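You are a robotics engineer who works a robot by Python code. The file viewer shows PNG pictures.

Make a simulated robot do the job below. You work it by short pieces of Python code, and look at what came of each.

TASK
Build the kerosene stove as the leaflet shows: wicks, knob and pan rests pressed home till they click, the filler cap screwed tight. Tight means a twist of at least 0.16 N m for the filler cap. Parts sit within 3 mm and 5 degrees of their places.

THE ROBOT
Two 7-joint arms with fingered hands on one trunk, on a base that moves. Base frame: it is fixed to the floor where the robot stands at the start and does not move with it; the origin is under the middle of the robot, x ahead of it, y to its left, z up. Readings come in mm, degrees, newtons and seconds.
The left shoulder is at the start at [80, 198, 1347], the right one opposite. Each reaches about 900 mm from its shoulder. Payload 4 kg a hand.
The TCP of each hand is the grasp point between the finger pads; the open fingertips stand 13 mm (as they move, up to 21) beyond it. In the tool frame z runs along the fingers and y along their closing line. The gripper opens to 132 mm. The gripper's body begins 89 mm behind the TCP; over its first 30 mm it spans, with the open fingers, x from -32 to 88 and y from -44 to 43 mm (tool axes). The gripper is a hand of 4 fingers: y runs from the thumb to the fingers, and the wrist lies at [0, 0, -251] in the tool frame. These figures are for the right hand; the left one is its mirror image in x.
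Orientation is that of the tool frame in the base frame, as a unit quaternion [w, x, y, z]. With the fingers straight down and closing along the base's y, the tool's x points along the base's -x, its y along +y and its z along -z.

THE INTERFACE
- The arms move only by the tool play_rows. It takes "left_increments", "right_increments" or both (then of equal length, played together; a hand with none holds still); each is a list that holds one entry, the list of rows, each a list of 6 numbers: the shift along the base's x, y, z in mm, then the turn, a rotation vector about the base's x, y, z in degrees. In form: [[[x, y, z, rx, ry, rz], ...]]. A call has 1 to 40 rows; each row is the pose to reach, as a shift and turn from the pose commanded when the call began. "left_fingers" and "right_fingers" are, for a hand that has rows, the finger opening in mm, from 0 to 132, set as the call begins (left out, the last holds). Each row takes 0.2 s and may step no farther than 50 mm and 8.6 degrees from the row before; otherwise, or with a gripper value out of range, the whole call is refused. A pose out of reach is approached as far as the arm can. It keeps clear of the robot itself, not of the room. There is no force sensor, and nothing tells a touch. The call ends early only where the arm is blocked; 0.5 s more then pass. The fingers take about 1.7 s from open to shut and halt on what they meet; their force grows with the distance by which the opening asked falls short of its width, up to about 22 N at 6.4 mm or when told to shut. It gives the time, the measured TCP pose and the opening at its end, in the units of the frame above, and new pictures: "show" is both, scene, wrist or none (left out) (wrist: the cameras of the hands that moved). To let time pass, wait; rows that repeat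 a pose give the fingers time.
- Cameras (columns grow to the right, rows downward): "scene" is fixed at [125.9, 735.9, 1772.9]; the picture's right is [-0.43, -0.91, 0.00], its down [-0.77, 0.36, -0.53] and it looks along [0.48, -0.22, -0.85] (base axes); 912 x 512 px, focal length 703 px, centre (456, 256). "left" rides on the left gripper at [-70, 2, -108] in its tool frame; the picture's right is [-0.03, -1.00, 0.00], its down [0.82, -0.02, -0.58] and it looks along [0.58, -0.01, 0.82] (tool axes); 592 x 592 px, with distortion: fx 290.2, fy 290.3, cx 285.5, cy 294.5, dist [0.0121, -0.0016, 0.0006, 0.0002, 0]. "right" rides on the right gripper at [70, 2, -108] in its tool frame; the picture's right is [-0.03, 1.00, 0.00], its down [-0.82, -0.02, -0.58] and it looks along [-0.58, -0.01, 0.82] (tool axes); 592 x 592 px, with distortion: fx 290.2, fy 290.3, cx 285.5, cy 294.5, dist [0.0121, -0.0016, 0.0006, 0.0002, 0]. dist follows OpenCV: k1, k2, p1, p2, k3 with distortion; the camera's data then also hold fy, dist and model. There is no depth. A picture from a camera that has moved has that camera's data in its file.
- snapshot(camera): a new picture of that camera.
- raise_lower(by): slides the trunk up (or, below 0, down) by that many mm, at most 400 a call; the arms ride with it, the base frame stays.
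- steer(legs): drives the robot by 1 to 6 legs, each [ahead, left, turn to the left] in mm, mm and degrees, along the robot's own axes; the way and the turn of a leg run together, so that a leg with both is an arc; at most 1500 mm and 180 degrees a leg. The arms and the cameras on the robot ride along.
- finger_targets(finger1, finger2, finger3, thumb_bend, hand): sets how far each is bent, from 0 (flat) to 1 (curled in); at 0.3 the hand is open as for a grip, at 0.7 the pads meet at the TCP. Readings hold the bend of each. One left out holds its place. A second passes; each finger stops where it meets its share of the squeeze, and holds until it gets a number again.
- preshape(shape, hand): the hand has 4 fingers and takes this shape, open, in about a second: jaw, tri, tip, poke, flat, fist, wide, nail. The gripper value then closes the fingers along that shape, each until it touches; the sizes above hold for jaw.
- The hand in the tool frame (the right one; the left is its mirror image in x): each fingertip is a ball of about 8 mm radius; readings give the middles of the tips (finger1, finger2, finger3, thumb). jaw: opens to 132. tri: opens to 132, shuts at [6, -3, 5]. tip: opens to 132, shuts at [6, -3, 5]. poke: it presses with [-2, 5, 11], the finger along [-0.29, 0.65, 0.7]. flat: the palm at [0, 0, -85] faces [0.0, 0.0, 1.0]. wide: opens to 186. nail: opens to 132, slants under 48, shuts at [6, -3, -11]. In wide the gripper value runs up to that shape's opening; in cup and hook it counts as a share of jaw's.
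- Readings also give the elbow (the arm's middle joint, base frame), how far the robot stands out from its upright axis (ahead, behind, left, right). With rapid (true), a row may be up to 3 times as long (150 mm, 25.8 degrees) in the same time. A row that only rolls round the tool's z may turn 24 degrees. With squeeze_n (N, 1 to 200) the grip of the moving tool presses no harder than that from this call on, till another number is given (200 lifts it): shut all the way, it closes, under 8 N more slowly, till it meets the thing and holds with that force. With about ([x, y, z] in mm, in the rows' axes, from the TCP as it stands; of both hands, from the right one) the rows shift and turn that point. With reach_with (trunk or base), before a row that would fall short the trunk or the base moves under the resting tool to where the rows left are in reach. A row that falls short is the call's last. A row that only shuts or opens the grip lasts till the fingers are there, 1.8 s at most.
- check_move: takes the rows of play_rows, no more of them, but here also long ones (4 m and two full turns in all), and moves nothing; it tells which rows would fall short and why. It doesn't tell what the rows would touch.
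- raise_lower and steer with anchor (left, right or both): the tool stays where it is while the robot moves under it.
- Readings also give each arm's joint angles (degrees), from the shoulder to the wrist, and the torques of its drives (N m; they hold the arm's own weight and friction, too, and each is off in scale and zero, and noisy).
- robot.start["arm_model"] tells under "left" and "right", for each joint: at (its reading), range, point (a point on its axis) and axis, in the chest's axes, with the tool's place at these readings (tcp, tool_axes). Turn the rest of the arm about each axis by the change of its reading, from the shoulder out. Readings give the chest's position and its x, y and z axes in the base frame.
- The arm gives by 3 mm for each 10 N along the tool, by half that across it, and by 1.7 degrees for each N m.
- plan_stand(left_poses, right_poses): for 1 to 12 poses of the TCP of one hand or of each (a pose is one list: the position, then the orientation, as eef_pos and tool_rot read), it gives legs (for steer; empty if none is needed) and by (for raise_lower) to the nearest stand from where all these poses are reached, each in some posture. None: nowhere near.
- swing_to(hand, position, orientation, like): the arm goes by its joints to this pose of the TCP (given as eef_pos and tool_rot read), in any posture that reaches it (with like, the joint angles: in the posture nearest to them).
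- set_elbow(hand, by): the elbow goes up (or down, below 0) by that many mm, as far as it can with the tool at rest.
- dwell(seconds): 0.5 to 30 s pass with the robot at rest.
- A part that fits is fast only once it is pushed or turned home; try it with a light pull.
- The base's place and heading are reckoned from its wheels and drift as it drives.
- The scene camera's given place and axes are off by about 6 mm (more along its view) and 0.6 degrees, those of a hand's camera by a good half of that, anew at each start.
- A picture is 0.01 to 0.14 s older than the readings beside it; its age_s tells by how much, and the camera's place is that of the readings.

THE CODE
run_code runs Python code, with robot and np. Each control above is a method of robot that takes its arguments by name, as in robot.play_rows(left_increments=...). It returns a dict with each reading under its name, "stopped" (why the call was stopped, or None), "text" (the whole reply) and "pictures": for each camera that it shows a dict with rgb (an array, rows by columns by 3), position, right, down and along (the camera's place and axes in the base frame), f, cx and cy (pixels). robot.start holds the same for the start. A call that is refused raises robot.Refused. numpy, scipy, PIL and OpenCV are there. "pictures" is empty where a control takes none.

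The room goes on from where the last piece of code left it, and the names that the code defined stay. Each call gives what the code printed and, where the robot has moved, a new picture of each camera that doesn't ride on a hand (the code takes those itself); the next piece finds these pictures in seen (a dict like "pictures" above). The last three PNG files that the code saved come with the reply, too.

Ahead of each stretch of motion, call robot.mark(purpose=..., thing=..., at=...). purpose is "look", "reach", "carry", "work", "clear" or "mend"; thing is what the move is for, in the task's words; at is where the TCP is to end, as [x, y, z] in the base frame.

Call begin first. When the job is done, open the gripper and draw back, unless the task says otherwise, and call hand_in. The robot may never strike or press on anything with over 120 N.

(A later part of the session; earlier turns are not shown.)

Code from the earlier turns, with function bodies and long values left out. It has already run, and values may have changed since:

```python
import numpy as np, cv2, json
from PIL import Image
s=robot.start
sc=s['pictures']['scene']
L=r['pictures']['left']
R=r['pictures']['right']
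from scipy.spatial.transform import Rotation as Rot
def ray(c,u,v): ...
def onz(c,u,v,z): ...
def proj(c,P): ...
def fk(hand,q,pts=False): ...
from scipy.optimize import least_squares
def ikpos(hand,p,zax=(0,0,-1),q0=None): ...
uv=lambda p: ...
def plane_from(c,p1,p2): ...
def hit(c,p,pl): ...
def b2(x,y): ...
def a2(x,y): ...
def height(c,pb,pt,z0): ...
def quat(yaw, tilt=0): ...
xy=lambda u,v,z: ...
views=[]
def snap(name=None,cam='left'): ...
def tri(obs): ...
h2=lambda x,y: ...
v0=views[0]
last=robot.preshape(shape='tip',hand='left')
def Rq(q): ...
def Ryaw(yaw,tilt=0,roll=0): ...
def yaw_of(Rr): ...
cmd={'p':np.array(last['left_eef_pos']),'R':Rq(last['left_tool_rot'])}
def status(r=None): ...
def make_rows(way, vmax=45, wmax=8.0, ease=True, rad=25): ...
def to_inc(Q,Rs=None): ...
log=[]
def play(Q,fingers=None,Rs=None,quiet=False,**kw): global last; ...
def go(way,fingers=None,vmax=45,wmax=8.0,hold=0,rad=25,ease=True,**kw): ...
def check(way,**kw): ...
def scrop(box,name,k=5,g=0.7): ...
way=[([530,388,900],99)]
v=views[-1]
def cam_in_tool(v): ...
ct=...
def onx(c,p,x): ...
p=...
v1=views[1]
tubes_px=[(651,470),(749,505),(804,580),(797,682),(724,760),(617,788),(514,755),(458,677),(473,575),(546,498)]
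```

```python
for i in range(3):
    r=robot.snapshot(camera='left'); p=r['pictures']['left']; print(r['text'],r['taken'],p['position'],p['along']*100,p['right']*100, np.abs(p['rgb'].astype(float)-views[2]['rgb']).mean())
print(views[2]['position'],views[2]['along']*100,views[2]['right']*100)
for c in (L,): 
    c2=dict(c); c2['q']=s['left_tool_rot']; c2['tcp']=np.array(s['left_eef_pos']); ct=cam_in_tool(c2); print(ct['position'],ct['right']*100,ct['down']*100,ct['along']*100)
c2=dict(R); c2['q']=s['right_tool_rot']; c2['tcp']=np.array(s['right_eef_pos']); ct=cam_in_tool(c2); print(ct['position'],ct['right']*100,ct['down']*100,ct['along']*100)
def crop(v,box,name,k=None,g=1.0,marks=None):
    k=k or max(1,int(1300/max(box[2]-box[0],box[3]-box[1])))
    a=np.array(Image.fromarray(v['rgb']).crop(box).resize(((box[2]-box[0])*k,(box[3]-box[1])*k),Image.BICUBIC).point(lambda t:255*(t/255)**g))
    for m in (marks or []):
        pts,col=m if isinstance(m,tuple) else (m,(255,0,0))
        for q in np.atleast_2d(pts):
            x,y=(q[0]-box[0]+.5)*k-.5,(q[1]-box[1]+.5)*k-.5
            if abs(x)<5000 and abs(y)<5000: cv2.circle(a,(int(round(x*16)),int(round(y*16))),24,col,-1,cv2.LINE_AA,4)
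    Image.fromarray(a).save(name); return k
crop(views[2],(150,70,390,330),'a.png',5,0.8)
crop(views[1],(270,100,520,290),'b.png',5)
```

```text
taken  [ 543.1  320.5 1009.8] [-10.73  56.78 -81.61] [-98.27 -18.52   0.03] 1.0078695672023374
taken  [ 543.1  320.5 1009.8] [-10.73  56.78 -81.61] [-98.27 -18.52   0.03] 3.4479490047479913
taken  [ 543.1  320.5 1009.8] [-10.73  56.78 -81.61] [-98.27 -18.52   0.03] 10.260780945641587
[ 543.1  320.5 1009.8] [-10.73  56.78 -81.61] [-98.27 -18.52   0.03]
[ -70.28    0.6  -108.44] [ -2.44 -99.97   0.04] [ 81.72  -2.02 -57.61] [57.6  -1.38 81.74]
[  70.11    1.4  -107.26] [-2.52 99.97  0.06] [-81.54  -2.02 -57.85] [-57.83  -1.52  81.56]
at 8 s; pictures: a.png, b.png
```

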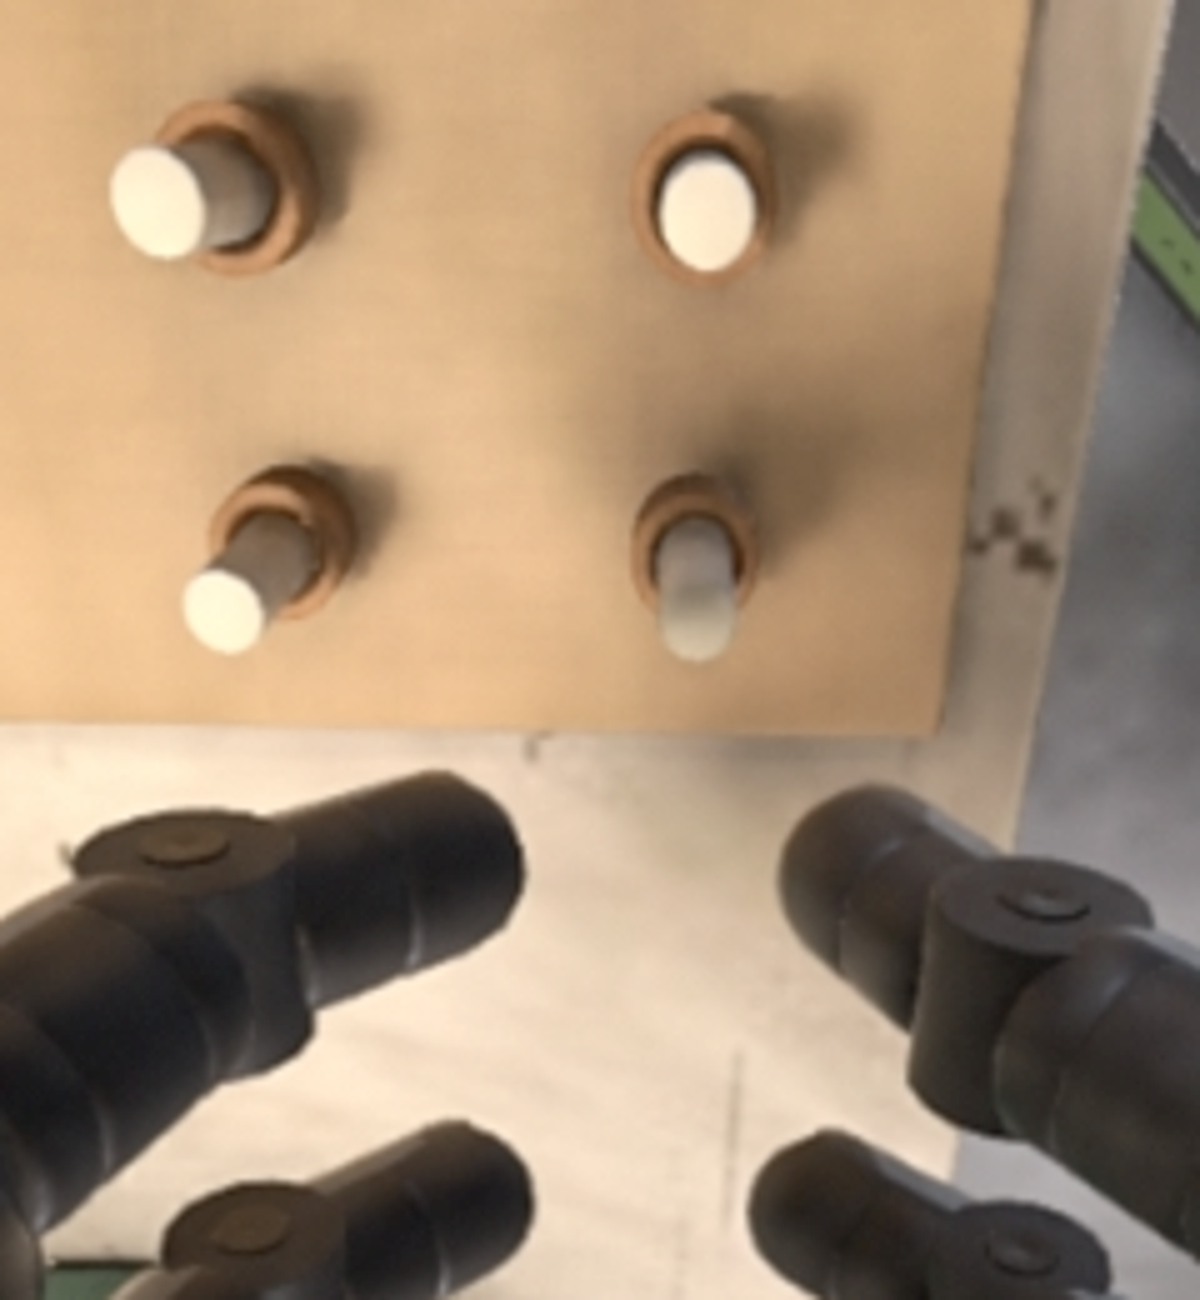

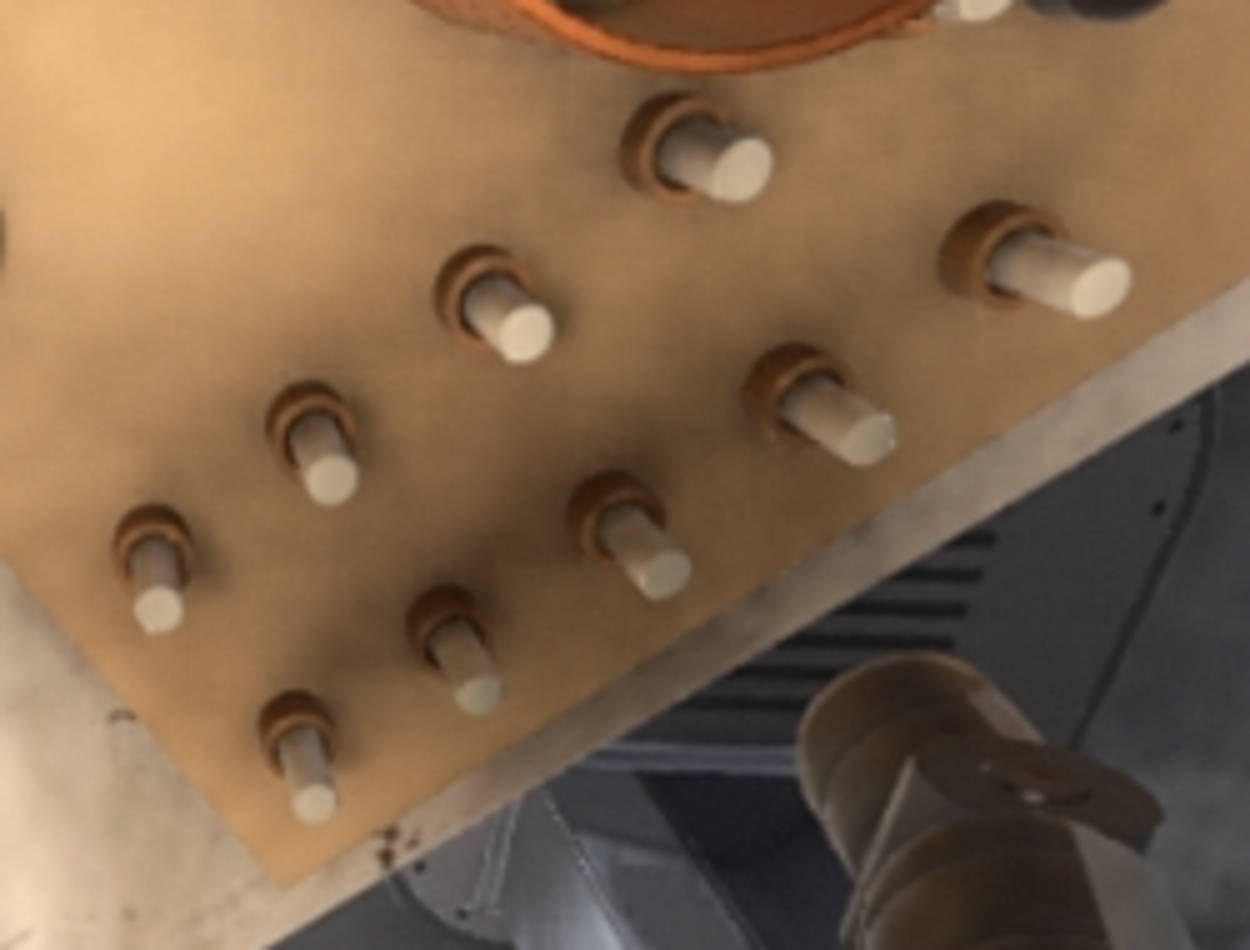

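```python
from scipy.ndimage import map_coordinates, gaussian_filter
from scipy.optimize import minimize
# nominal mount (camera axes as columns in tool frame)
Mn=np.array([[-0.0252,-0.9997,0.0],[0.8163,-0.0205,-0.5773],[0.5771,-0.0146,0.8165]]).T
u_,_,vt_=np.linalg.svd(Mn); Mn=u_@vt_; tn=np.array([-70,2,-108.])
def handpose(v):
    # mean of the two noisy readings of the tool pose
    Rc=np.array([v['right'],v['down'],v['along']]).T; u_,_,vt_=np.linalg.svd(Rc); Rc=u_@vt_
    R1=Rot.from_matrix(Rc@Mn.T); R2=Rq(v['q']); Rm=Rot.concatenate([R1,R2]).mean()
    p1=np.array(v['position'])-Rm.apply(tn)
    return (p1+v['tcp'])/2,Rm
CAL={'m':np.zeros(6),'s':np.zeros(6)}
INTR={k:views[0][k] for k in('f','fy','cx','cy','dist')}
def cam_from(p,Rm,m=None):
    m=CAL['m'] if m is None else m
    Rc=Rm.as_matrix()@Rot.from_rotvec(np.radians(m[3:])).as_matrix()@Mn
    return dict(INTR,position=p+Rm.apply(tn+m[:3]),right=Rc[:,0],down=Rc[:,1],along=Rc[:,2])
def vpose(v,d=None):
    if 'hp' not in v: v['hp']=handpose(v)
    p,Rm=v['hp']; d=v.get('d',np.zeros(6)) if d is None else d
    return p+d[:3],Rot.from_rotvec(np.radians(d[3:]))*Rm
def vcam(v,d=None,m=None):
    if 'tcp' not in v: return scam()
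    return cam_from(*vpose(v,d),m)
def tcam(m=None): return cam_from(np.zeros(3),Rot.identity(),m)
def scam(sv=None):
    sv=CAL['s'] if sv is None else sv; Rr=Rot.from_rotvec(np.radians(sv[3:]))
    return dict(position=sc['position']+sv[:3],right=Rr.apply(sc['right']),down=Rr.apply(sc['down']),along=Rr.apply(sc['along']),f=sc['f'],cx=sc['cx']-.5,cy=sc['cy']-.5)
def grads(v,sig=0.6):
    key='g%g'%sig
    if key not in v:
        a=(v['rgb']/255.)**0.8*255
        v[key]=(np.stack([gaussian_filter(a[...,k],sig,order=(0,1)) for k in range(3)]).astype('f4'),np.stack([gaussian_filter(a[...,k],sig,order=(1,0)) for k in range(3)]).astype('f4'))
    return v[key]
def circ(C,r,n=48,a0=0,a1=360):
    t=np.radians(np.linspace(a0,a1,n,endpoint=False)); return np.array(C)+r*np.c_[np.cos(t),np.sin(t),0*t]
def normals(P):
    T=np.roll(P,-1,0)-np.roll(P,1,0); N=np.c_[T[:,1],-T[:,0]]; N/=np.linalg.norm(N,axis=1)[:,None]
    return N*np.sign(((P-P.mean(0))*N).sum())
def gsample(v,P,N,sig=0.6):
    gx,gy=grads(v,sig); co=[P[...,1],P[...,0]]
    return np.stack([map_coordinates(gx[k],co,order=1)*N[...,0]+map_coordinates(gy[k],co,order=1)*N[...,1] for k in range(3)],-1)
def fitcirc(v,C,r,px=None,search=2.5,cam=None,sign=0,fitr=False):
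    cam=cam or vcam(v); c0=proj(cam,C)[0]; P=proj(cam,circ(C,r))-c0; N=normals(P); c=c0 if px is None else np.array(px,float)
    def sco(x):
        g=gsample(v,P*(x[2] if fitr else 1)+x[:2],N)
        g=np.linalg.norm(g,axis=-1) if sign==0 else np.clip(sign*g.sum(-1),0,None)
        return -np.mean(g**0.7)
    G=np.arange(-search,search+.01,0.5); best=min((sco([c[0]+a,c[1]+b,1]),a,b) for a in G for b in G)
    x0=np.array([c[0]+best[1],c[1]+best[2],1.0])
    r_=minimize(sco,x0,method='Nelder-Mead',options=dict(initial_simplex=np.vstack([x0,x0+np.diag([.4,.4,.04])]),xatol=.01,fatol=1e-3))
    k=r_.x[2] if fitr else 1
    return r_.x[:2],k*r,P*k+r_.x[:2],-r_.fun
def cp(box,k,x,y): return (box[0]+(x+.5)/k-.5,box[1]+(y+.5)/k-.5)
OBS=[]  # (view id or 's', name, px, sigma)
B1=(270,100); B2=(150,70)
W0={ 'w%d'%(i*5+j):np.array(xy(580+58*i,281-42*j,826)) for i in range(2) for j in range(5)}
guess={1:{'w0':cp(B1,5,316,802),'w1':cp(B1,5,478,692),'w2':cp(B1,5,666,574),'w3':cp(B1,5,870,440),'w4':cp(B1,5,1100,287),'w5':cp(B1,5,159,611),'w6':cp(B1,5,332,480),'w7':cp(B1,5,526,333),'w8':cp(B1,5,743,169)},
       2:{'w0':cp(B2,5,697,620),'w1':cp(B2,5,708,211),'w5':cp(B2,5,223,611),'w6':cp(B2,5,158,201)},
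       's':{k:b2(*p) for k,p in zip(W0,[(655,980),(739,924),(820,869),(899,817),(978,766),(559,874),(641,821),(723,768),(803,718),(880,667)])}}
mk={}
for vid,gs in guess.items():
    vv=sc if vid=='s' else views[vid]; mk[vid]=[]
    for k,px in gs.items():
        if vid=='s': OBS.append((vid,k,np.array(px),0.5)); continue
        c,rr,P,scv=fitcirc(vv,W0[k],4.7,px,1.0,sign=-1,fitr=True); print(vid,k,c,c-px,round(rr,2),round(scv,1)); OBS.append((vid,k,c,0.25)); mk[vid].append(P)
crop(views[2],(150,70,390,330),'a.png',5,0.8,mk[2]); crop(views[1],(270,100,520,290),'b.png',5,1,mk[1])
```

```text
1 w0 [332.26 260.29] [-0.54  0.29] 4.46 13.6
1 w1 [365.08 238.54] [-0.12  0.54] 4.3 11.4
1 w2 [402.07 214.54] [-0.73  0.14] 4.99 14.6
1 w3 [443.34 187.51] [-0.26 -0.09] 5.04 13.8
1 w4 [489.54 157.25] [-0.06  0.25] 4.82 18.4
1 w5 [301.37 221.52] [-0.03 -0.28] 4.78 18.7
1 w6 [335.97 195.47] [-0.03 -0.13] 4.84 19.5
1 w7 [374.66 166.48] [-0.14  0.28] 4.81 24.0
1 w8 [417.93 133.66] [-0.27  0.26] 4.88 19.5
2 w0 [288.99 196.65] [-0.01  3.05] 3.35 9.6
2 w1 [291.02 112.35] [-0.18  0.55] 4.99 34.3
2 w5 [194.14 191.98] [-0.06  0.18] 4.8 22.5
2 w6 [181.11 110.34] [-0.09  0.54] 4.83 24.3
at 8 s; pictures: a.png, b.png
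```

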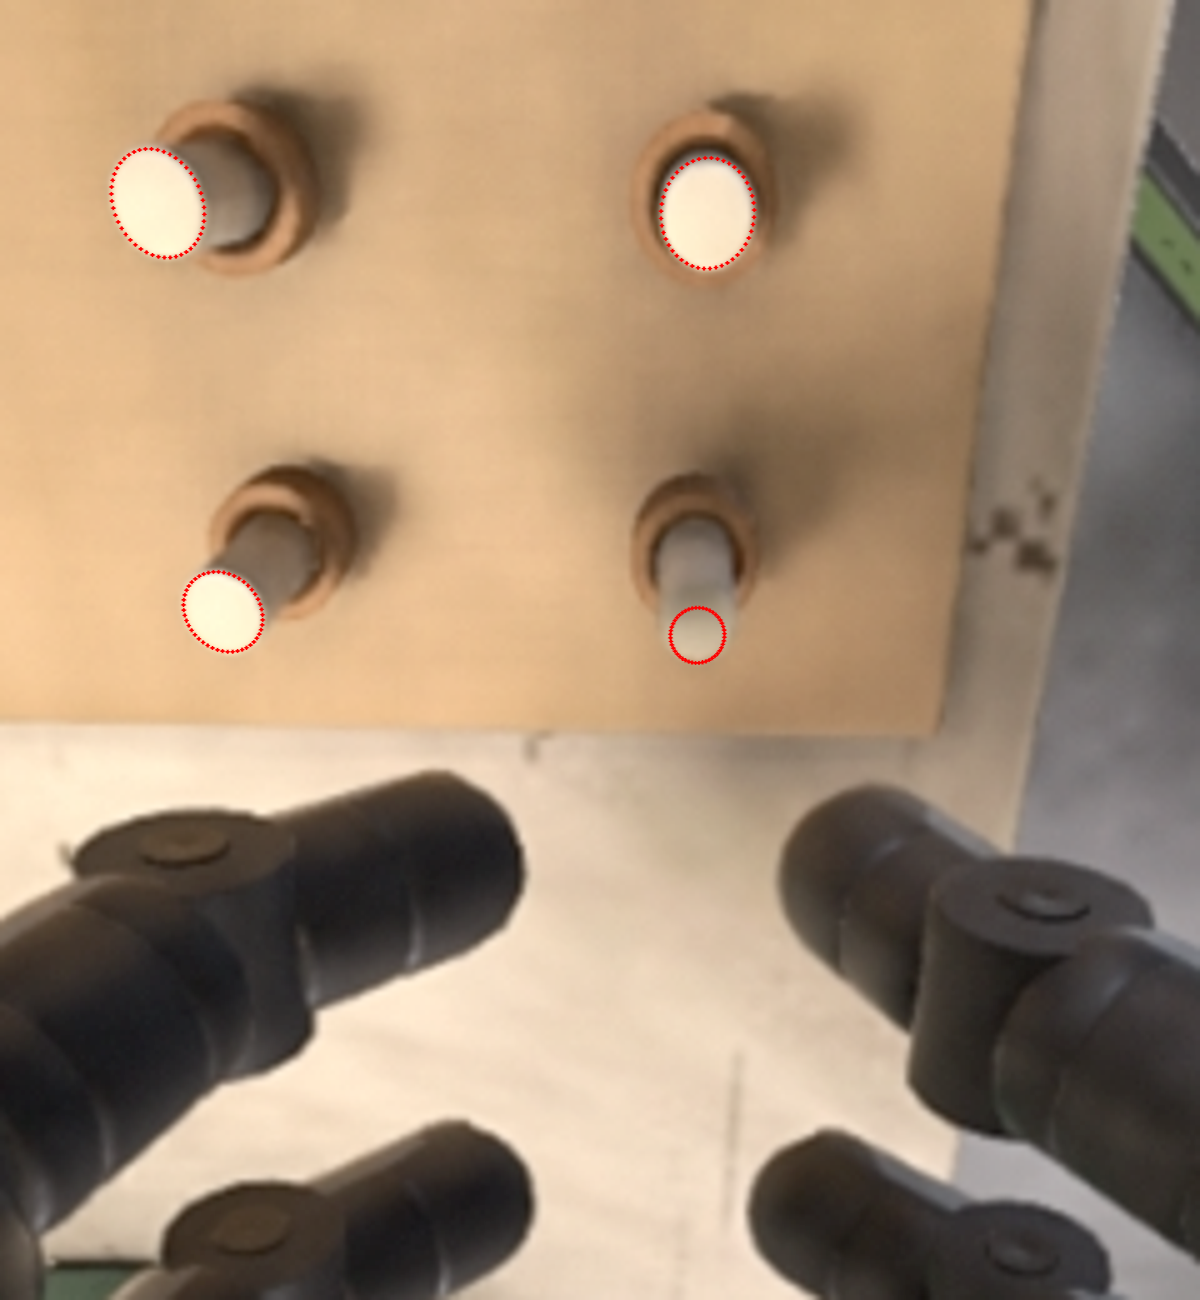

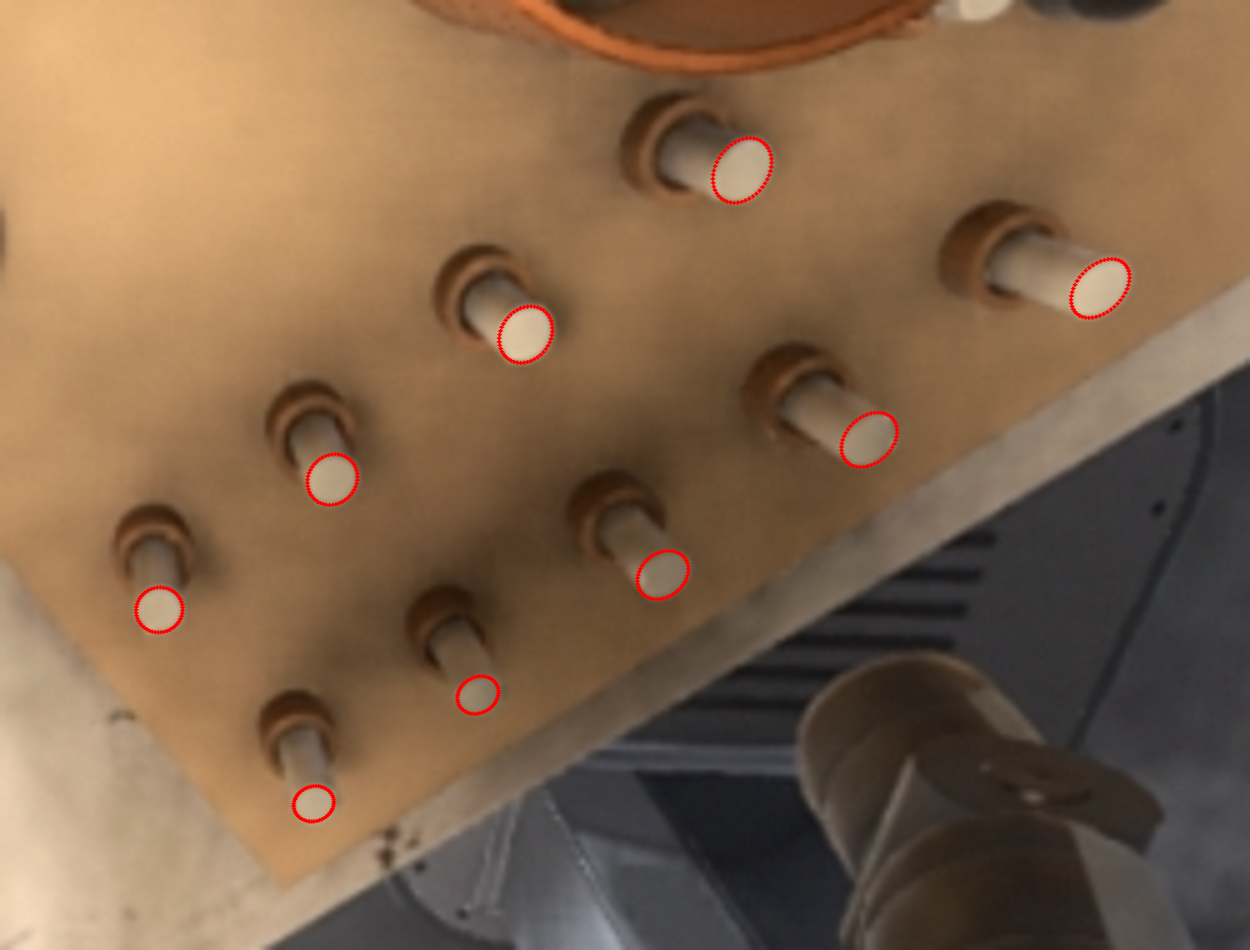

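```python
OBS=[o for o in OBS if o[0]=='s']
for vid in (1,2):
    for k,px in guess[vid].items():
        c,rr,P,scv=fitcirc(views[vid],W0[k],4.9,px,1.0); OBS.append((vid,k,c,0.3 if scv>15 else 0.5))
def sphere_outline(cam,C,r,n=72):
    o=np.array(cam['position']); d=np.array(C)-o; D=np.linalg.norm(d); d/=D
    e1=np.array(cam['right'])-d*(d@cam['right']); e1/=np.linalg.norm(e1); e2=np.cross(d,e1); t=np.linspace(0,2*np.pi,n,endpoint=False)
    return proj(cam,o+d*(D-r*r/D)+r*np.sqrt(1-r*r/D/D)*(np.outer(np.cos(t),e1)+np.outer(np.sin(t),e2)))
def fitball(v,C,arc,px=None,r=8,search=3):
    cam=tcam(); c0=proj(cam,C)[0]; P=sphere_outline(cam,C,r)-c0; N=normals(P); ang=np.arange(72)*5
    sel=((ang-arc[0])%360)<=((arc[1]-arc[0])%360); P=P[sel]; N=N[sel]; c=c0 if px is None else np.array(px)
    sco=lambda x:-np.mean(np.clip(gsample(v,P+x,N).sum(-1),0,None)**0.6)
    G=np.arange(-search,search+.01,0.5); b=min((sco(c+[a,b]),a,b) for a in G for b in G)
    x=minimize(sco,c+b[1:],method='Nelder-Mead',options=dict(initial_simplex=c+b[1:]+np.array([[0,0],[.4,0],[0,.4]]))).x
    return x,P+x
TIPOBS=[]; mk={1:[],2:[]}
for vid,T in ((1,np.array([[-18,74,5],[18,74,5],[18,-74,5],[-18,-74,5.]])),(2,np.array([[-18,18.5,5],[18,18.5,5],[18,-18.9,5],[-18,-18.9,5.]]))):
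    for i in range(4):
        c0=proj(tcam(),T[i])[0]
        c,P=fitball(views[vid],T[i],(270,40) if i<2 else (140,270),c0+[-11,4],search=7); print(vid,i,c,c-c0); mk[vid].append(P); TIPOBS.append((T[i],c))
crop(views[1],(40,200,500,360),'a.png',3,0.6,mk[1]); crop(views[2],(200,210,360,340),'b.png',8,0.6,mk[2])
```

```text
1 0 [103.86 240.48] [-5.48  4.26]
1 1 [128.15 308.74] [-5.28  3.7 ]
1 2 [424.69 315.93] [-9.79  4.9 ]
1 3 [452.47 250.4 ] [-9.46  6.  ]
2 0 [235.15 243.34] [-7.99  3.86]
2 1 [239.89 310.27] [-7.57  3.04]
2 2 [315.37 312.25] [-7.94  3.52]
2 3 [324.41 245.82] [-7.47  4.29]
at 8 s; pictures: a.png, b.png
```

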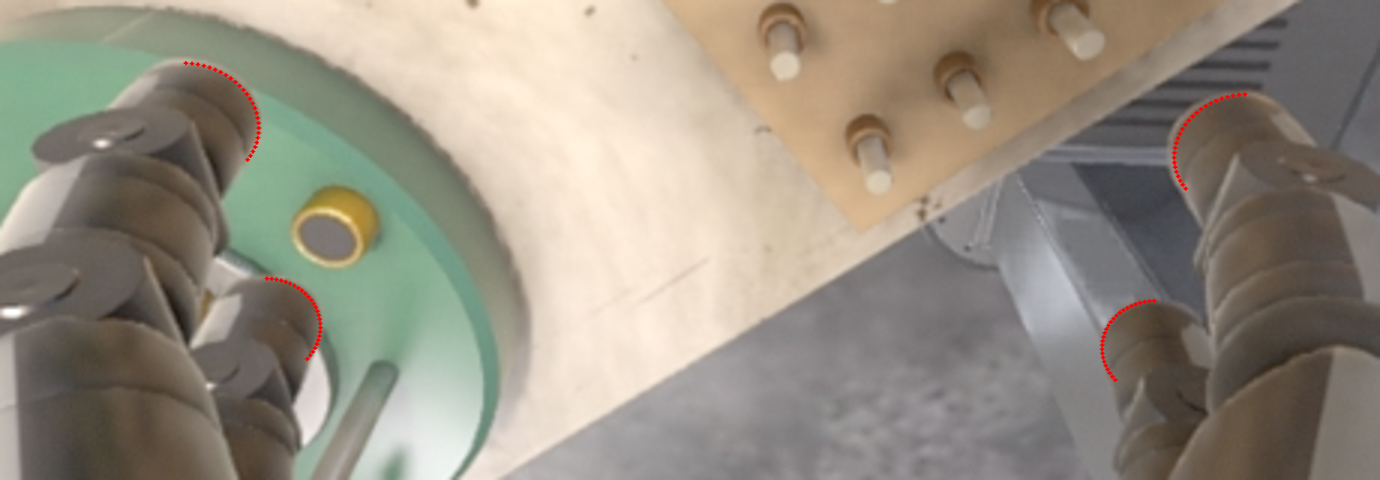

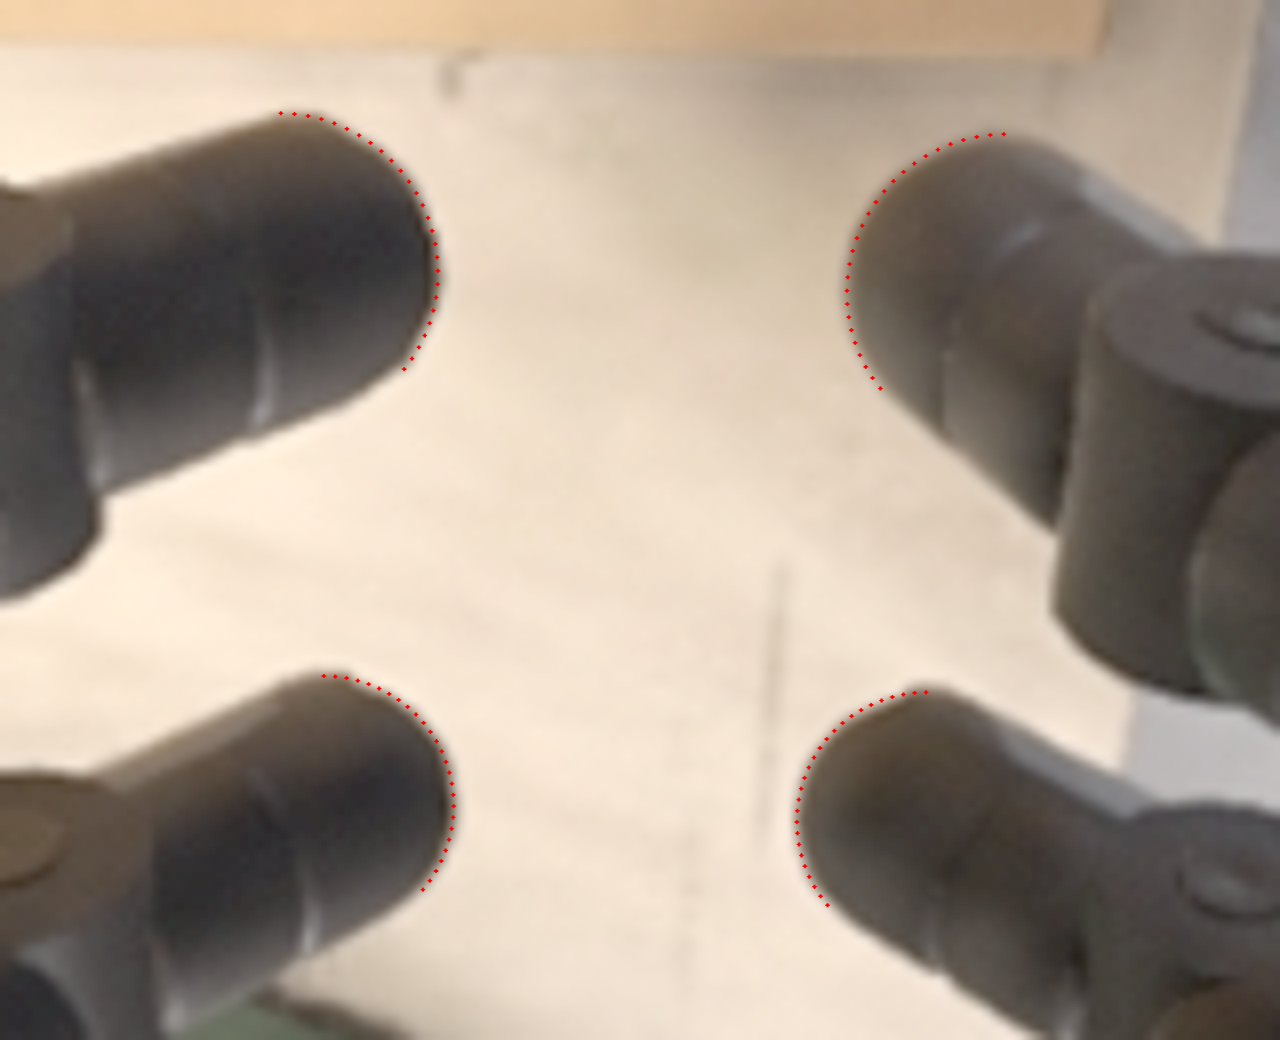

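```python
def darkspot(v,px,rad=3,sig=1.0):
    g=gaussian_filter(v['rgb'].astype(float).mean(2),sig); x=np.array(px,float)
    f=lambda x:map_coordinates(g,[[x[1]],[x[0]]],order=3,prefilter=True)[0]
    x0,y0=int(round(x[0])),int(round(x[1])); sub=g[y0-8:y0+9,x0-8:x0+9]
    f=lambda x:map_coordinates(sub,[[x[1]-y0+8],[x[0]-x0+8]],order=3,mode='nearest')[0]
    r_=minimize(f,x,method='Nelder-Mead',options=dict(initial_simplex=x+np.array([[0,0],[.7,0],[0,.7]]))).x
    return r_ if np.linalg.norm(r_-x)<rad else x
OBS+= [(1,'corner',np.array(cp(B1,5,288,889)),.6),(2,'corner',np.array(cp(B2,5,938,735)),.6),('s','corner',np.array(b2(650,1148)),.6)]
OBS+= [(1,'t1',darkspot(views[1],cp(B1,5,385,855)),.6),(2,'t1',darkspot(views[2],cp(B2,5,1035,556)),.6),('s','t1',darkspot(sc,b2(719,1141)),.7)]
OBS+= [(1,'t2',darkspot(views[1],h2(388,326)),.6),(2,'t2',darkspot(views[2],h2(190,487)),.7),('s','t2',darkspot(sc,b2(272,824)),.7)]
OBS+= [(1,'t3',darkspot(views[1],h2(394,401)),.3),('s','t3',darkspot(sc,b2(254,909)),.3)]
OBS+= [(1,'t4',darkspot(views[1],h2(305,339)),.3),('s','t4',darkspot(sc,b2(156,834)),.3)]
OBS+= [(1,'t5',darkspot(views[1],h2(473,407)),.3),('s','t5',darkspot(sc,b2(364,922)),.3)]
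OBS+= [(1,'leafc',np.array(h2(179,149)),.7),('s','leafc',np.array(b2(88,668)),.7)]
OBS+= [(1,'discknob',np.array(h2(426,128)),.5),('s','discknob',np.array(b2(371,622)),.5)]
OBS+= [(1,'rest0',np.array(h2(508,296)),.5),(2,'rest0',np.array(h2(154,351)),.5),('s','rest0',np.array(b2(439,756)),.5)]
OBS+= [(1,'neck',np.array(h2(298,557)),.5),('s','neck',np.array(a2(1020,431)),.5)]
OBS+= [(2,'spindle',np.array(cp((160,380),8,931,675)),.6),('s','spindle',np.array(a2(879,990)),.5),(1,'spindle',np.array(h2(324,758)),.7)]
OBS+= [(2,'T2',np.array(cp((160,380),8,338,583)),.5),('s','T2',np.array(a2(804,580)),.5)]
PT={}
def BA(extra=None,verbose=True,sp=0.4,sr=0.07):
    names=sorted({o[1] for o in OBS}); vids=sorted({o[0] for o in OBS if o[0]!='s'})
    cnt={n:sum(o[1]==n for o in OBS) for n in names}
    for n in names:
        if n not in PT:
            ob=[(scam() if o[0]=='s' else vcam(views[o[0]]),o[2]) for o in OBS if o[1]==n]
            PT[n]=tri(ob)[0] if len(ob)>1 else onz(ob[0][0],*ob[0][1],830)
    ni={n:i for i,n in enumerate(names)}; nv=len(vids)
    x0=np.r_[CAL['m'],CAL['s'],np.ravel([views[i].get('d',np.zeros(6)) for i in vids]),np.ravel([PT[n] for n in names])]
    grp={i:[o for o in OBS if o[0]==i] for i in vids+['s']}
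    G={i:(np.array([ni[o[1]] for o in g]),np.array([o[2] for o in g]),np.array([o[3] for o in g])[:,None]) for i,g in grp.items() if g}
    TP=np.array([t[0] for t in TIPOBS]); TX=np.array([t[1] for t in TIPOBS])
    def f(x,det=False):
        m,sv=x[:6],x[6:12]; D=x[12:12+6*nv].reshape(nv,6); X=x[12+6*nv:].reshape(-1,3); res=[]; dd={}
        for i,(idx,px,sg) in G.items():
            cam=scam(sv) if i=='s' else vcam(views[i],D[vids.index(i)],m)
            e=proj(cam,X[idx])-px; dd[i]=e; res.append((e/sg).ravel())
        e=proj(tcam(m),TP)-TX; dd['tip']=e; res.append(e.ravel()/0.9)
        res+= [m[:3]/3,m[3:]/.35,sv[:3]/9,sv[3:]/.8,(D[:,:3]/sp).ravel(),(D[:,3:]/sr).ravel()]
        P={n:X[ni[n]] for n in names}
        for pre,sg in(('w',.1),('t',.2)):
            z=np.array([P[n][2] for n in names if n[0]==pre and n[1:].isdigit()]); res.append((z-z.mean())/sg)
        if extra: res.append(extra(P))
        return dd if det else np.concatenate(res)
    r_=least_squares(f,x0,loss='soft_l1',f_scale=2,x_scale='jac'); x=r_.x
    CAL['m'],CAL['s']=x[:6],x[6:12]
    for k,i in enumerate(vids): views[i]['d']=x[12+6*k:18+6*k]
    for n in names: PT[n]=x[12+6*nv:].reshape(-1,3)[ni[n]]
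    sd=np.sqrt(np.diag(np.linalg.pinv(r_.jac.T@r_.jac)))
    print('cost',round(r_.cost,1),'mount',CAL['m'],'+-',sd[:6],'scene',CAL['s'])
    dd=f(x,True)
    if verbose:
        for i in G:
            print(i,'rms %.2f'%np.sqrt((dd[i]**2).mean()),'' if i=='s' else views[i]['d'],[(grp[i][k][1],dd[i][k].round(1).tolist()) for k in range(len(dd[i])) if np.abs(dd[i][k]).max()>2.5*grp[i][k][3]])
        print('tips',dd['tip'].ravel())
    return {n:sd[12+6*nv:].reshape(-1,3)[ni[n]] for n in names}
sd=BA()
for n in sorted(PT): print(n,PT[n],uv(PT[n]),sd[n])
```

```text
cost 71.2 mount [-2.42 -3.47 -0.18 -0.19 -0.   -0.24] +- [0.47 0.48 0.41 0.15 0.2  0.15] scene [  5.29   1.28 -12.49  -0.16  -0.41  -0.36]
1 rms 0.24 [-0.01  0.15  0.16  0.04 -0.    0.05] []
2 rms 0.34 [-0.   -0.15 -0.14 -0.02  0.02 -0.06] []
s rms 2.11  [('T2', [0.7, 13.9])]
tips [-0.38 -0.2  -0.29 -0.95  1.16 -0.71 -0.64 -0.28  0.56  0.81  0.86  0.25  0.47  0.14 -1.02  0.8 ]
T2 [567.   625.66 862.26] [659.74 526.96 862.26] [1.15 1.77 1.63]
corner [483.97 389.55 786.48] [540.03 307.16 786.48] [0.79 0.77 1.89]
discknob [731.51 382.18 814.81] [783.2  260.31 814.81] [0.95 0.77 2.15]
leafc [784.06 490.14 781.23] [852.34 358.48 781.23] [1.48 1.33 2.55]
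neck [613.04 551.44 843.81] [693.32 446.33 843.81] [0.83 1.2  1.57]
rest0 [663.87 387.1  810.8 ] [717.22 275.98 810.8 ] [0.75 0.63 1.32]
spindle [487.31 642.75 857.86] [583.8  556.57 857.86] [1.03 1.58 1.64]
t1 [476.47 362.63 779.78] [528.32 281.78 779.78] [0.82 0.69 1.59]
t2 [680.59 453.42 779.82] [744.33 338.78 779.82] [0.94 0.87 1.58]
t3 [646.79 477.79 779.78] [714.86 368.23 779.78] [0.77 0.85 1.59]
t4 [696.12 498.54 779.81] [766.88 380.82 779.81] [0.93 0.96 1.59]
t5 [622.18 440.48 779.79] [684.6  335.34 779.79] [0.69 0.73 1.59]
w0 [528.07 367.61 829.16] [580.05 278.45 829.16] [0.54 0.56 1.19]
w1 [535.01 326.33 829.17] [580.3  236.59 829.17] [0.51 0.51 1.19]
w2 [542.41 285.8  829.17] [581.12 195.4  829.17] [0.76 0.71 1.19]
w3 [549.58 244.53 829.17] [581.61 153.51 829.17] [0.78 0.8  1.19]
w4 [556.53 203.38 829.17] [581.89 111.79 829.17] [0.83 0.94 1.19]
w5 [584.73 377.55 829.17] [637.57 279.2  829.17] [0.49 0.54 1.18]
w6 [591.68 336.34 829.16] [637.85 237.41 829.16] [0.54 0.49 1.18]
w7 [598.93 295.18 829.17] [638.42 195.63 829.17] [0.58 0.61 1.19]
w8 [606.07 254.17 829.17] [638.91 154.   829.17] [0.7  0.78 1.19]
w9 [614.11 212.33 829.17] [640.16 111.42 829.17] [1.23 1.31 1.19]
at 8 s; pictures: none, as the robot has not moved
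```

```python
OBS=[o for o in OBS if o[1]!='T2']; PT.pop('T2')
OBS+= [(2,'T3',np.array(cp((160,380),8,338,583)),.5),('s','T3',np.array(a2(797,682)),.5)]
sd=BA(); print(PT['T3'],sd['T3'],PT['spindle'],PT['neck'])
S=scam(); zT=PT['T3'][2]
T=np.array([onz(S,*a2(*p),zT) for p in tubes_px]); C0=T.mean(0); print(C0,np.linalg.norm(T-C0,axis=1).mean(),np.degrees(np.arctan2(*(T-C0)[:,1::-1].T)))
# heights from the symmetry about the stove axis
def zfit(pxs,C):
    zs=np.arange(800,1000,.25); e=[np.linalg.norm(np.mean([onz(S,*a2(*p),z) for p in pxs],0)[:2]-C[:2]) for z in zs]; z=zs[np.argmin(e)]
    P=np.array([onz(S,*a2(*p),z) for p in pxs]); return z,min(e),np.linalg.norm(P[:,:2]-C[:2],axis=1),np.degrees(np.arctan2(*(P-C)[:,1::-1].T))
print('pin top',zfit([(681,120),(962,494),(482,790),(217,378)],C0))
print('shoulder',zfit([(688,157),(965,534),(492,816),(231,405)],C0))
print('post base',zfit([(727,392),(983,750),(555,1008),(311,628)],C0))
print('boss',zfit([(533,648),(742,648)],C0)); print('plate',zfit([(378,674),(908,674)],C0))
def segs(w):
    yt=w/2+8; out=[]
    for x in(-18,18):
        for s_ in(-1,1):
            K=np.array([[x,s_*yt,5,8],[x,s_*(yt*0.88+13.8),-17,10],[x,s_*(yt*.5+32),-47,12],[x,s_*29,-88,12]])
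            for a,b in zip(K[:-1],K[1:]): out+=[a+(b-a)*t for t in np.linspace(0,1,8)]
    return np.array(out)
def cyl_d(P,c,r,ztop):
    dr=np.maximum(np.linalg.norm(P[:,:2]-c[:2],axis=1)-r,0); dz=np.maximum(P[:,2]-ztop,0); return np.hypot(dr,dz)
POSTS=[C0+84*np.array([np.cos(a),np.sin(a),0]) for a in np.radians(54+90*np.arange(4))]
TA=9+36*np.arange(10); TUB=[C0+42*np.array([np.cos(a),np.sin(a),0]) for a in np.radians(TA)]
palm=np.array([[x,y,-85,0] for x in np.linspace(-35,35,11) for y in np.linspace(-46,46,13)]); camb=np.array([[x,y,-90,0] for x in np.linspace(-90,-35,9) for y in np.linspace(-18,18,5)])
def clear(k,yaw,nb,w=16,ztop=883):
    Rr=Ryaw(yaw); tcp=np.r_[TUB[k][:2],ztop-2]-Rr.apply([-18,0,0]); F=segs(w); P=tcp+Rr.apply(F[:,:3])
    dp=min((cyl_d(P,c,6,965)-F[:,3]).min() for c in POSTS)
    dn=min([(cyl_d(P,TUB[j],5,ztop)-F[:,3]).min() for j in nb]+[99])
    dpa=min(cyl_d(tcp+Rr.apply(palm[:,:3]),c,4,2000).min() for c in POSTS); dc=min(cyl_d(tcp+Rr.apply(camb[:,:3]),c,4,2000).min() for c in POSTS)
    return dp,dn,dpa,dc
for k in range(10):
    print('tube',k,TA[k]); 
    print('  ',' '.join('%d:(%.0f,%.0f,%.0f,%.0f)'%((y,)+clear(k,y,[j for j in range(10) if j!=k])) for y in range(-81,200,9) if min(clear(k,y,[j for j in range(10) if j!=k])[0]-5,clear(k,y,[j for j in range(10) if j!=k])[1]+1)>0))
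```

```text
cost 14.1 mount [-2.19 -3.46 -0.31 -0.19 -0.11 -0.24] +- [0.47 0.48 0.41 0.15 0.2  0.15] scene [ 9.85 -1.75 -7.95  0.08 -0.15 -0.46]
1 rms 0.22 [-0.06  0.17  0.25  0.04  0.01  0.03] []
2 rms 0.18 [ 0.04 -0.17 -0.23 -0.03  0.02 -0.03] []
s rms 0.18  []
tips [-0.35 -0.24 -0.33 -0.9   1.22 -0.67 -0.63 -0.33  0.58  0.76  0.86  0.29  0.5   0.18 -1.01  0.75]
[566.3  629.42 859.57] [0.9  1.54 1.55] [487.94 642.42 857.59] [613.54 551.03 844.2 ]
[596.46 658.9  859.57] 42.05192177298714 [ -27.5   -63.74  -98.25 -135.61 -171.34  152.98  116.6    82.15   44.88    8.47]
pin top (np.float64(953.0), np.float64(0.10947772592122389), array([84.72, 84.11, 85.38, 84.21]), array([ -36.31, -125.28,  143.89,   54.  ]))
shoulder (np.float64(938.0), np.float64(0.10777394802901097), array([84.27, 84.49, 84.68, 84.48]), array([ -36.46, -126.59,  143.75,   52.95]))
post base (np.float64(827.0), np.float64(0.9908696972366539), array([84.03, 84.12, 84.6 , 85.84]), array([ -35.65, -127.33,  143.2 ,   53.63]))
boss (np.float64(848.5), np.float64(0.2646183193802631), array([25.4 , 24.88]), array([  64.47, -115.85]))
plate (np.float64(834.25), np.float64(0.5133169617370147), array([65.01, 64.01]), array([  64.41, -115.79]))
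tube 0 9
   -72:(13,-0,4,5) -63:(16,2,5,13) -54:(11,4,5,20) -45:(6,2,2,27) 63:(6,2,2,27) 72:(11,4,5,20) 81:(16,2,5,13) 90:(13,-0,4,5)
tube 1 45
   -81:(17,1,14,4) -72:(12,2,9,9)
tube 2 81
   153:(8,2,6,21) 162:(15,-0,12,16) 198:(14,2,11,0)
tube 3 117
   -9:(9,1,6,0) 0:(14,2,11,0) 36:(15,-0,12,16) 45:(8,2,6,21)
tube 4 153
   -81:(17,1,14,4)
tube 5 189
   108:(13,-0,4,5) 117:(16,2,5,13) 126:(11,4,5,20) 135:(6,2,2,27)
tube 6 225
   99:(17,1,14,4) 108:(12,2,9,9)
tube 7 261
   -27:(8,2,6,21) -18:(15,-0,12,16) 18:(14,2,11,0) 27:(9,1,6,0)
tube 8 297
   171:(9,1,6,0) 180:(14,2,11,0)
tube 9 333
   90:(12,2,9,9) 99:(17,1,14,4)
at 8 s; pictures: none, as the robot has not moved
```

```python
POSTS=[C0+84.5*np.array([np.cos(a),np.sin(a),0]) for a in np.radians(53.6+90*np.arange(4))]
TA=8.6+36*np.arange(10); TUB=[C0+42*np.array([np.cos(a),np.sin(a),0]) for a in np.radians(TA)]
YS=np.arange(-110,131,5)
DP=np.zeros((10,len(YS))); DN=np.full((10,len(YS),10),99.)
for k in range(10):
    for iy,y in enumerate(YS):
        Rr=Ryaw(y); tcp=np.r_[TUB[k][:2],876]-Rr.apply([-18,0,0]); dp=99; dn=np.full(10,99.)
        for w in (0,16):
            F=segs(w); P=tcp+Rr.apply(F[:,:3])
            dp=min(dp,min((cyl_d(P,c,6,955)-F[:,3]).min() for c in POSTS))
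            dn=np.minimum(dn,[(cyl_d(P,TUB[j],5,879)-F[:,3]).min() if j!=k else 99 for j in range(10)])
        DP[k,iy]=dp; DN[k,iy]=dn
from functools import lru_cache
@lru_cache(None)
def opts(mask,k):
    nb=[j for j in range(10) if mask>>j&1]; dn=DN[k][:,nb].min(1) if nb else np.full(len(YS),99.)
    return np.maximum(0,10-DP[k])**2*3+np.maximum(0,6-dn)**2*6+np.where((DP[k]<5)|(dn<1),1e4,0),dn
TR=np.abs(YS[:,None]-YS[None,:])*0.15+np.maximum(0,np.abs(YS[:,None]-YS[None,:])-90)*1.0
best={0:(np.where(YS==100,0,1e6),None)}
for mask in range(1024):
    c,_=best[mask]; M=c[:,None]+TR; prev=M.argmin(0); base=M.min(0)
    for k in range(10):
        if mask>>k&1: continue
        nc=base+opts(mask,k)[0]; m2=mask|1<<k
        if m2 not in best: best[m2]=(np.full(len(YS),1e9),np.zeros((len(YS),2),int))
        b=nc<best[m2][0]; best[m2][0][b]=nc[b]; best[m2][1][b]=np.c_[np.full(len(YS),k),prev][b]
mask=1023; iy=best[mask][0].argmin(); print(best[mask][0][iy]); seq=[]
while mask:
    k,pv=best[mask][1][iy]; mask&=~(1<<int(k)); seq.append((int(k),int(YS[iy]),round(DP[k,iy],1),round(opts(mask,int(k))[1][iy],1))); iy=pv
seq=seq[::-1]; print(seq)
print({k:PT[k] for k in W0})
```

```text
387.03647434904764
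[(8, 110, np.float64(10.7), np.float64(99.0)), (7, 55, np.float64(8.3), np.float64(4.3)), (6, 110, np.float64(11.3), np.float64(5.6)), (9, 85, np.float64(10.0), np.float64(6.3)), (4, -5, np.float64(15.4), np.float64(12.8)), (2, -95, np.float64(12.3), np.float64(7.7)), (5, -110, np.float64(9.9), np.float64(4.2)), (1, -80, np.float64(16.7), np.float64(2.0)), (0, -55, np.float64(10.7), np.float64(3.9)), (3, 45, np.float64(8.2), np.float64(1.5))]
{'w0': array([528.19, 367.48, 829.02]), 'w1': array([535.11, 326.19, 829.02]), 'w2': array([542.47, 285.64, 829.03]), 'w3': array([549.58, 244.34, 829.02]), 'w4': array([556.48, 203.14, 829.02]), 'w5': array([584.85, 377.44, 829.02]), 'w6': array([591.83, 336.23, 829.02]), 'w7': array([599.02, 295.01, 829.03]), 'w8': array([606.1 , 253.94, 829.02]), 'w9': array([613.78, 212.27, 829.02])}
at 8 s; pictures: none, as the robot has not moved
```

```python
PIN=np.array([-18,-0.2,0])
def tcp_for(P,yaw,z,off=None):
    off=PIN if off is None else np.array(off); p=np.array([P[0],P[1],0.])-Ryaw(yaw).apply([off[0],off[1],0]); p[2]=z; return p
print('pose now',vpose(views[2])[0]-cmd['p'])
tg=tcp_for(PT['w0'],104,828); print(tg)
robot.mark(purpose='reach',thing='first wick',at=list(map(float,tg)))
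go([(tg+[0,0,30],104),(tg,104)],vmax=30,hold=1)
v=snap(); print(handpose(v)[0]-cmd['p'])
cam=vcam(v); crop(v,(190,130,390,330),'a.png',6,0.8,[proj(cam,circ(PT['w0'],4.9))])
Image.fromarray(v['rgb']).resize((1184,1184),Image.BICUBIC).save('L.png')
```

```text
pose now [-0.81  0.44  1.31]
[524.03 384.99 828.  ]
t 8.8 stop None tcp [524.3, 384.8, 828.8] err [ 0.27 -0.19  0.8 ] yaw 104.2 zax [-0.39 -0.13] w 21.6 bend [0.64, 0.64, 0.64, 0.63]
   tips [[-17.4, 19.6, 5.0], [18.0, 18.5, 5.0], [18.2, -18.9, 5.6], [-17.7, -19.0, 4.9]] j [60.7, -47.9, 53.2, 94.0, 136.7, 123.9, 120.9] tq [1.49, 1.37, 11.03, 7.35, 0.0, 0.01, 0.13] chest z 1342.9
[ 0.04 -0.39  1.23]
at 9 s; pictures: scene, a.png, L.png
```

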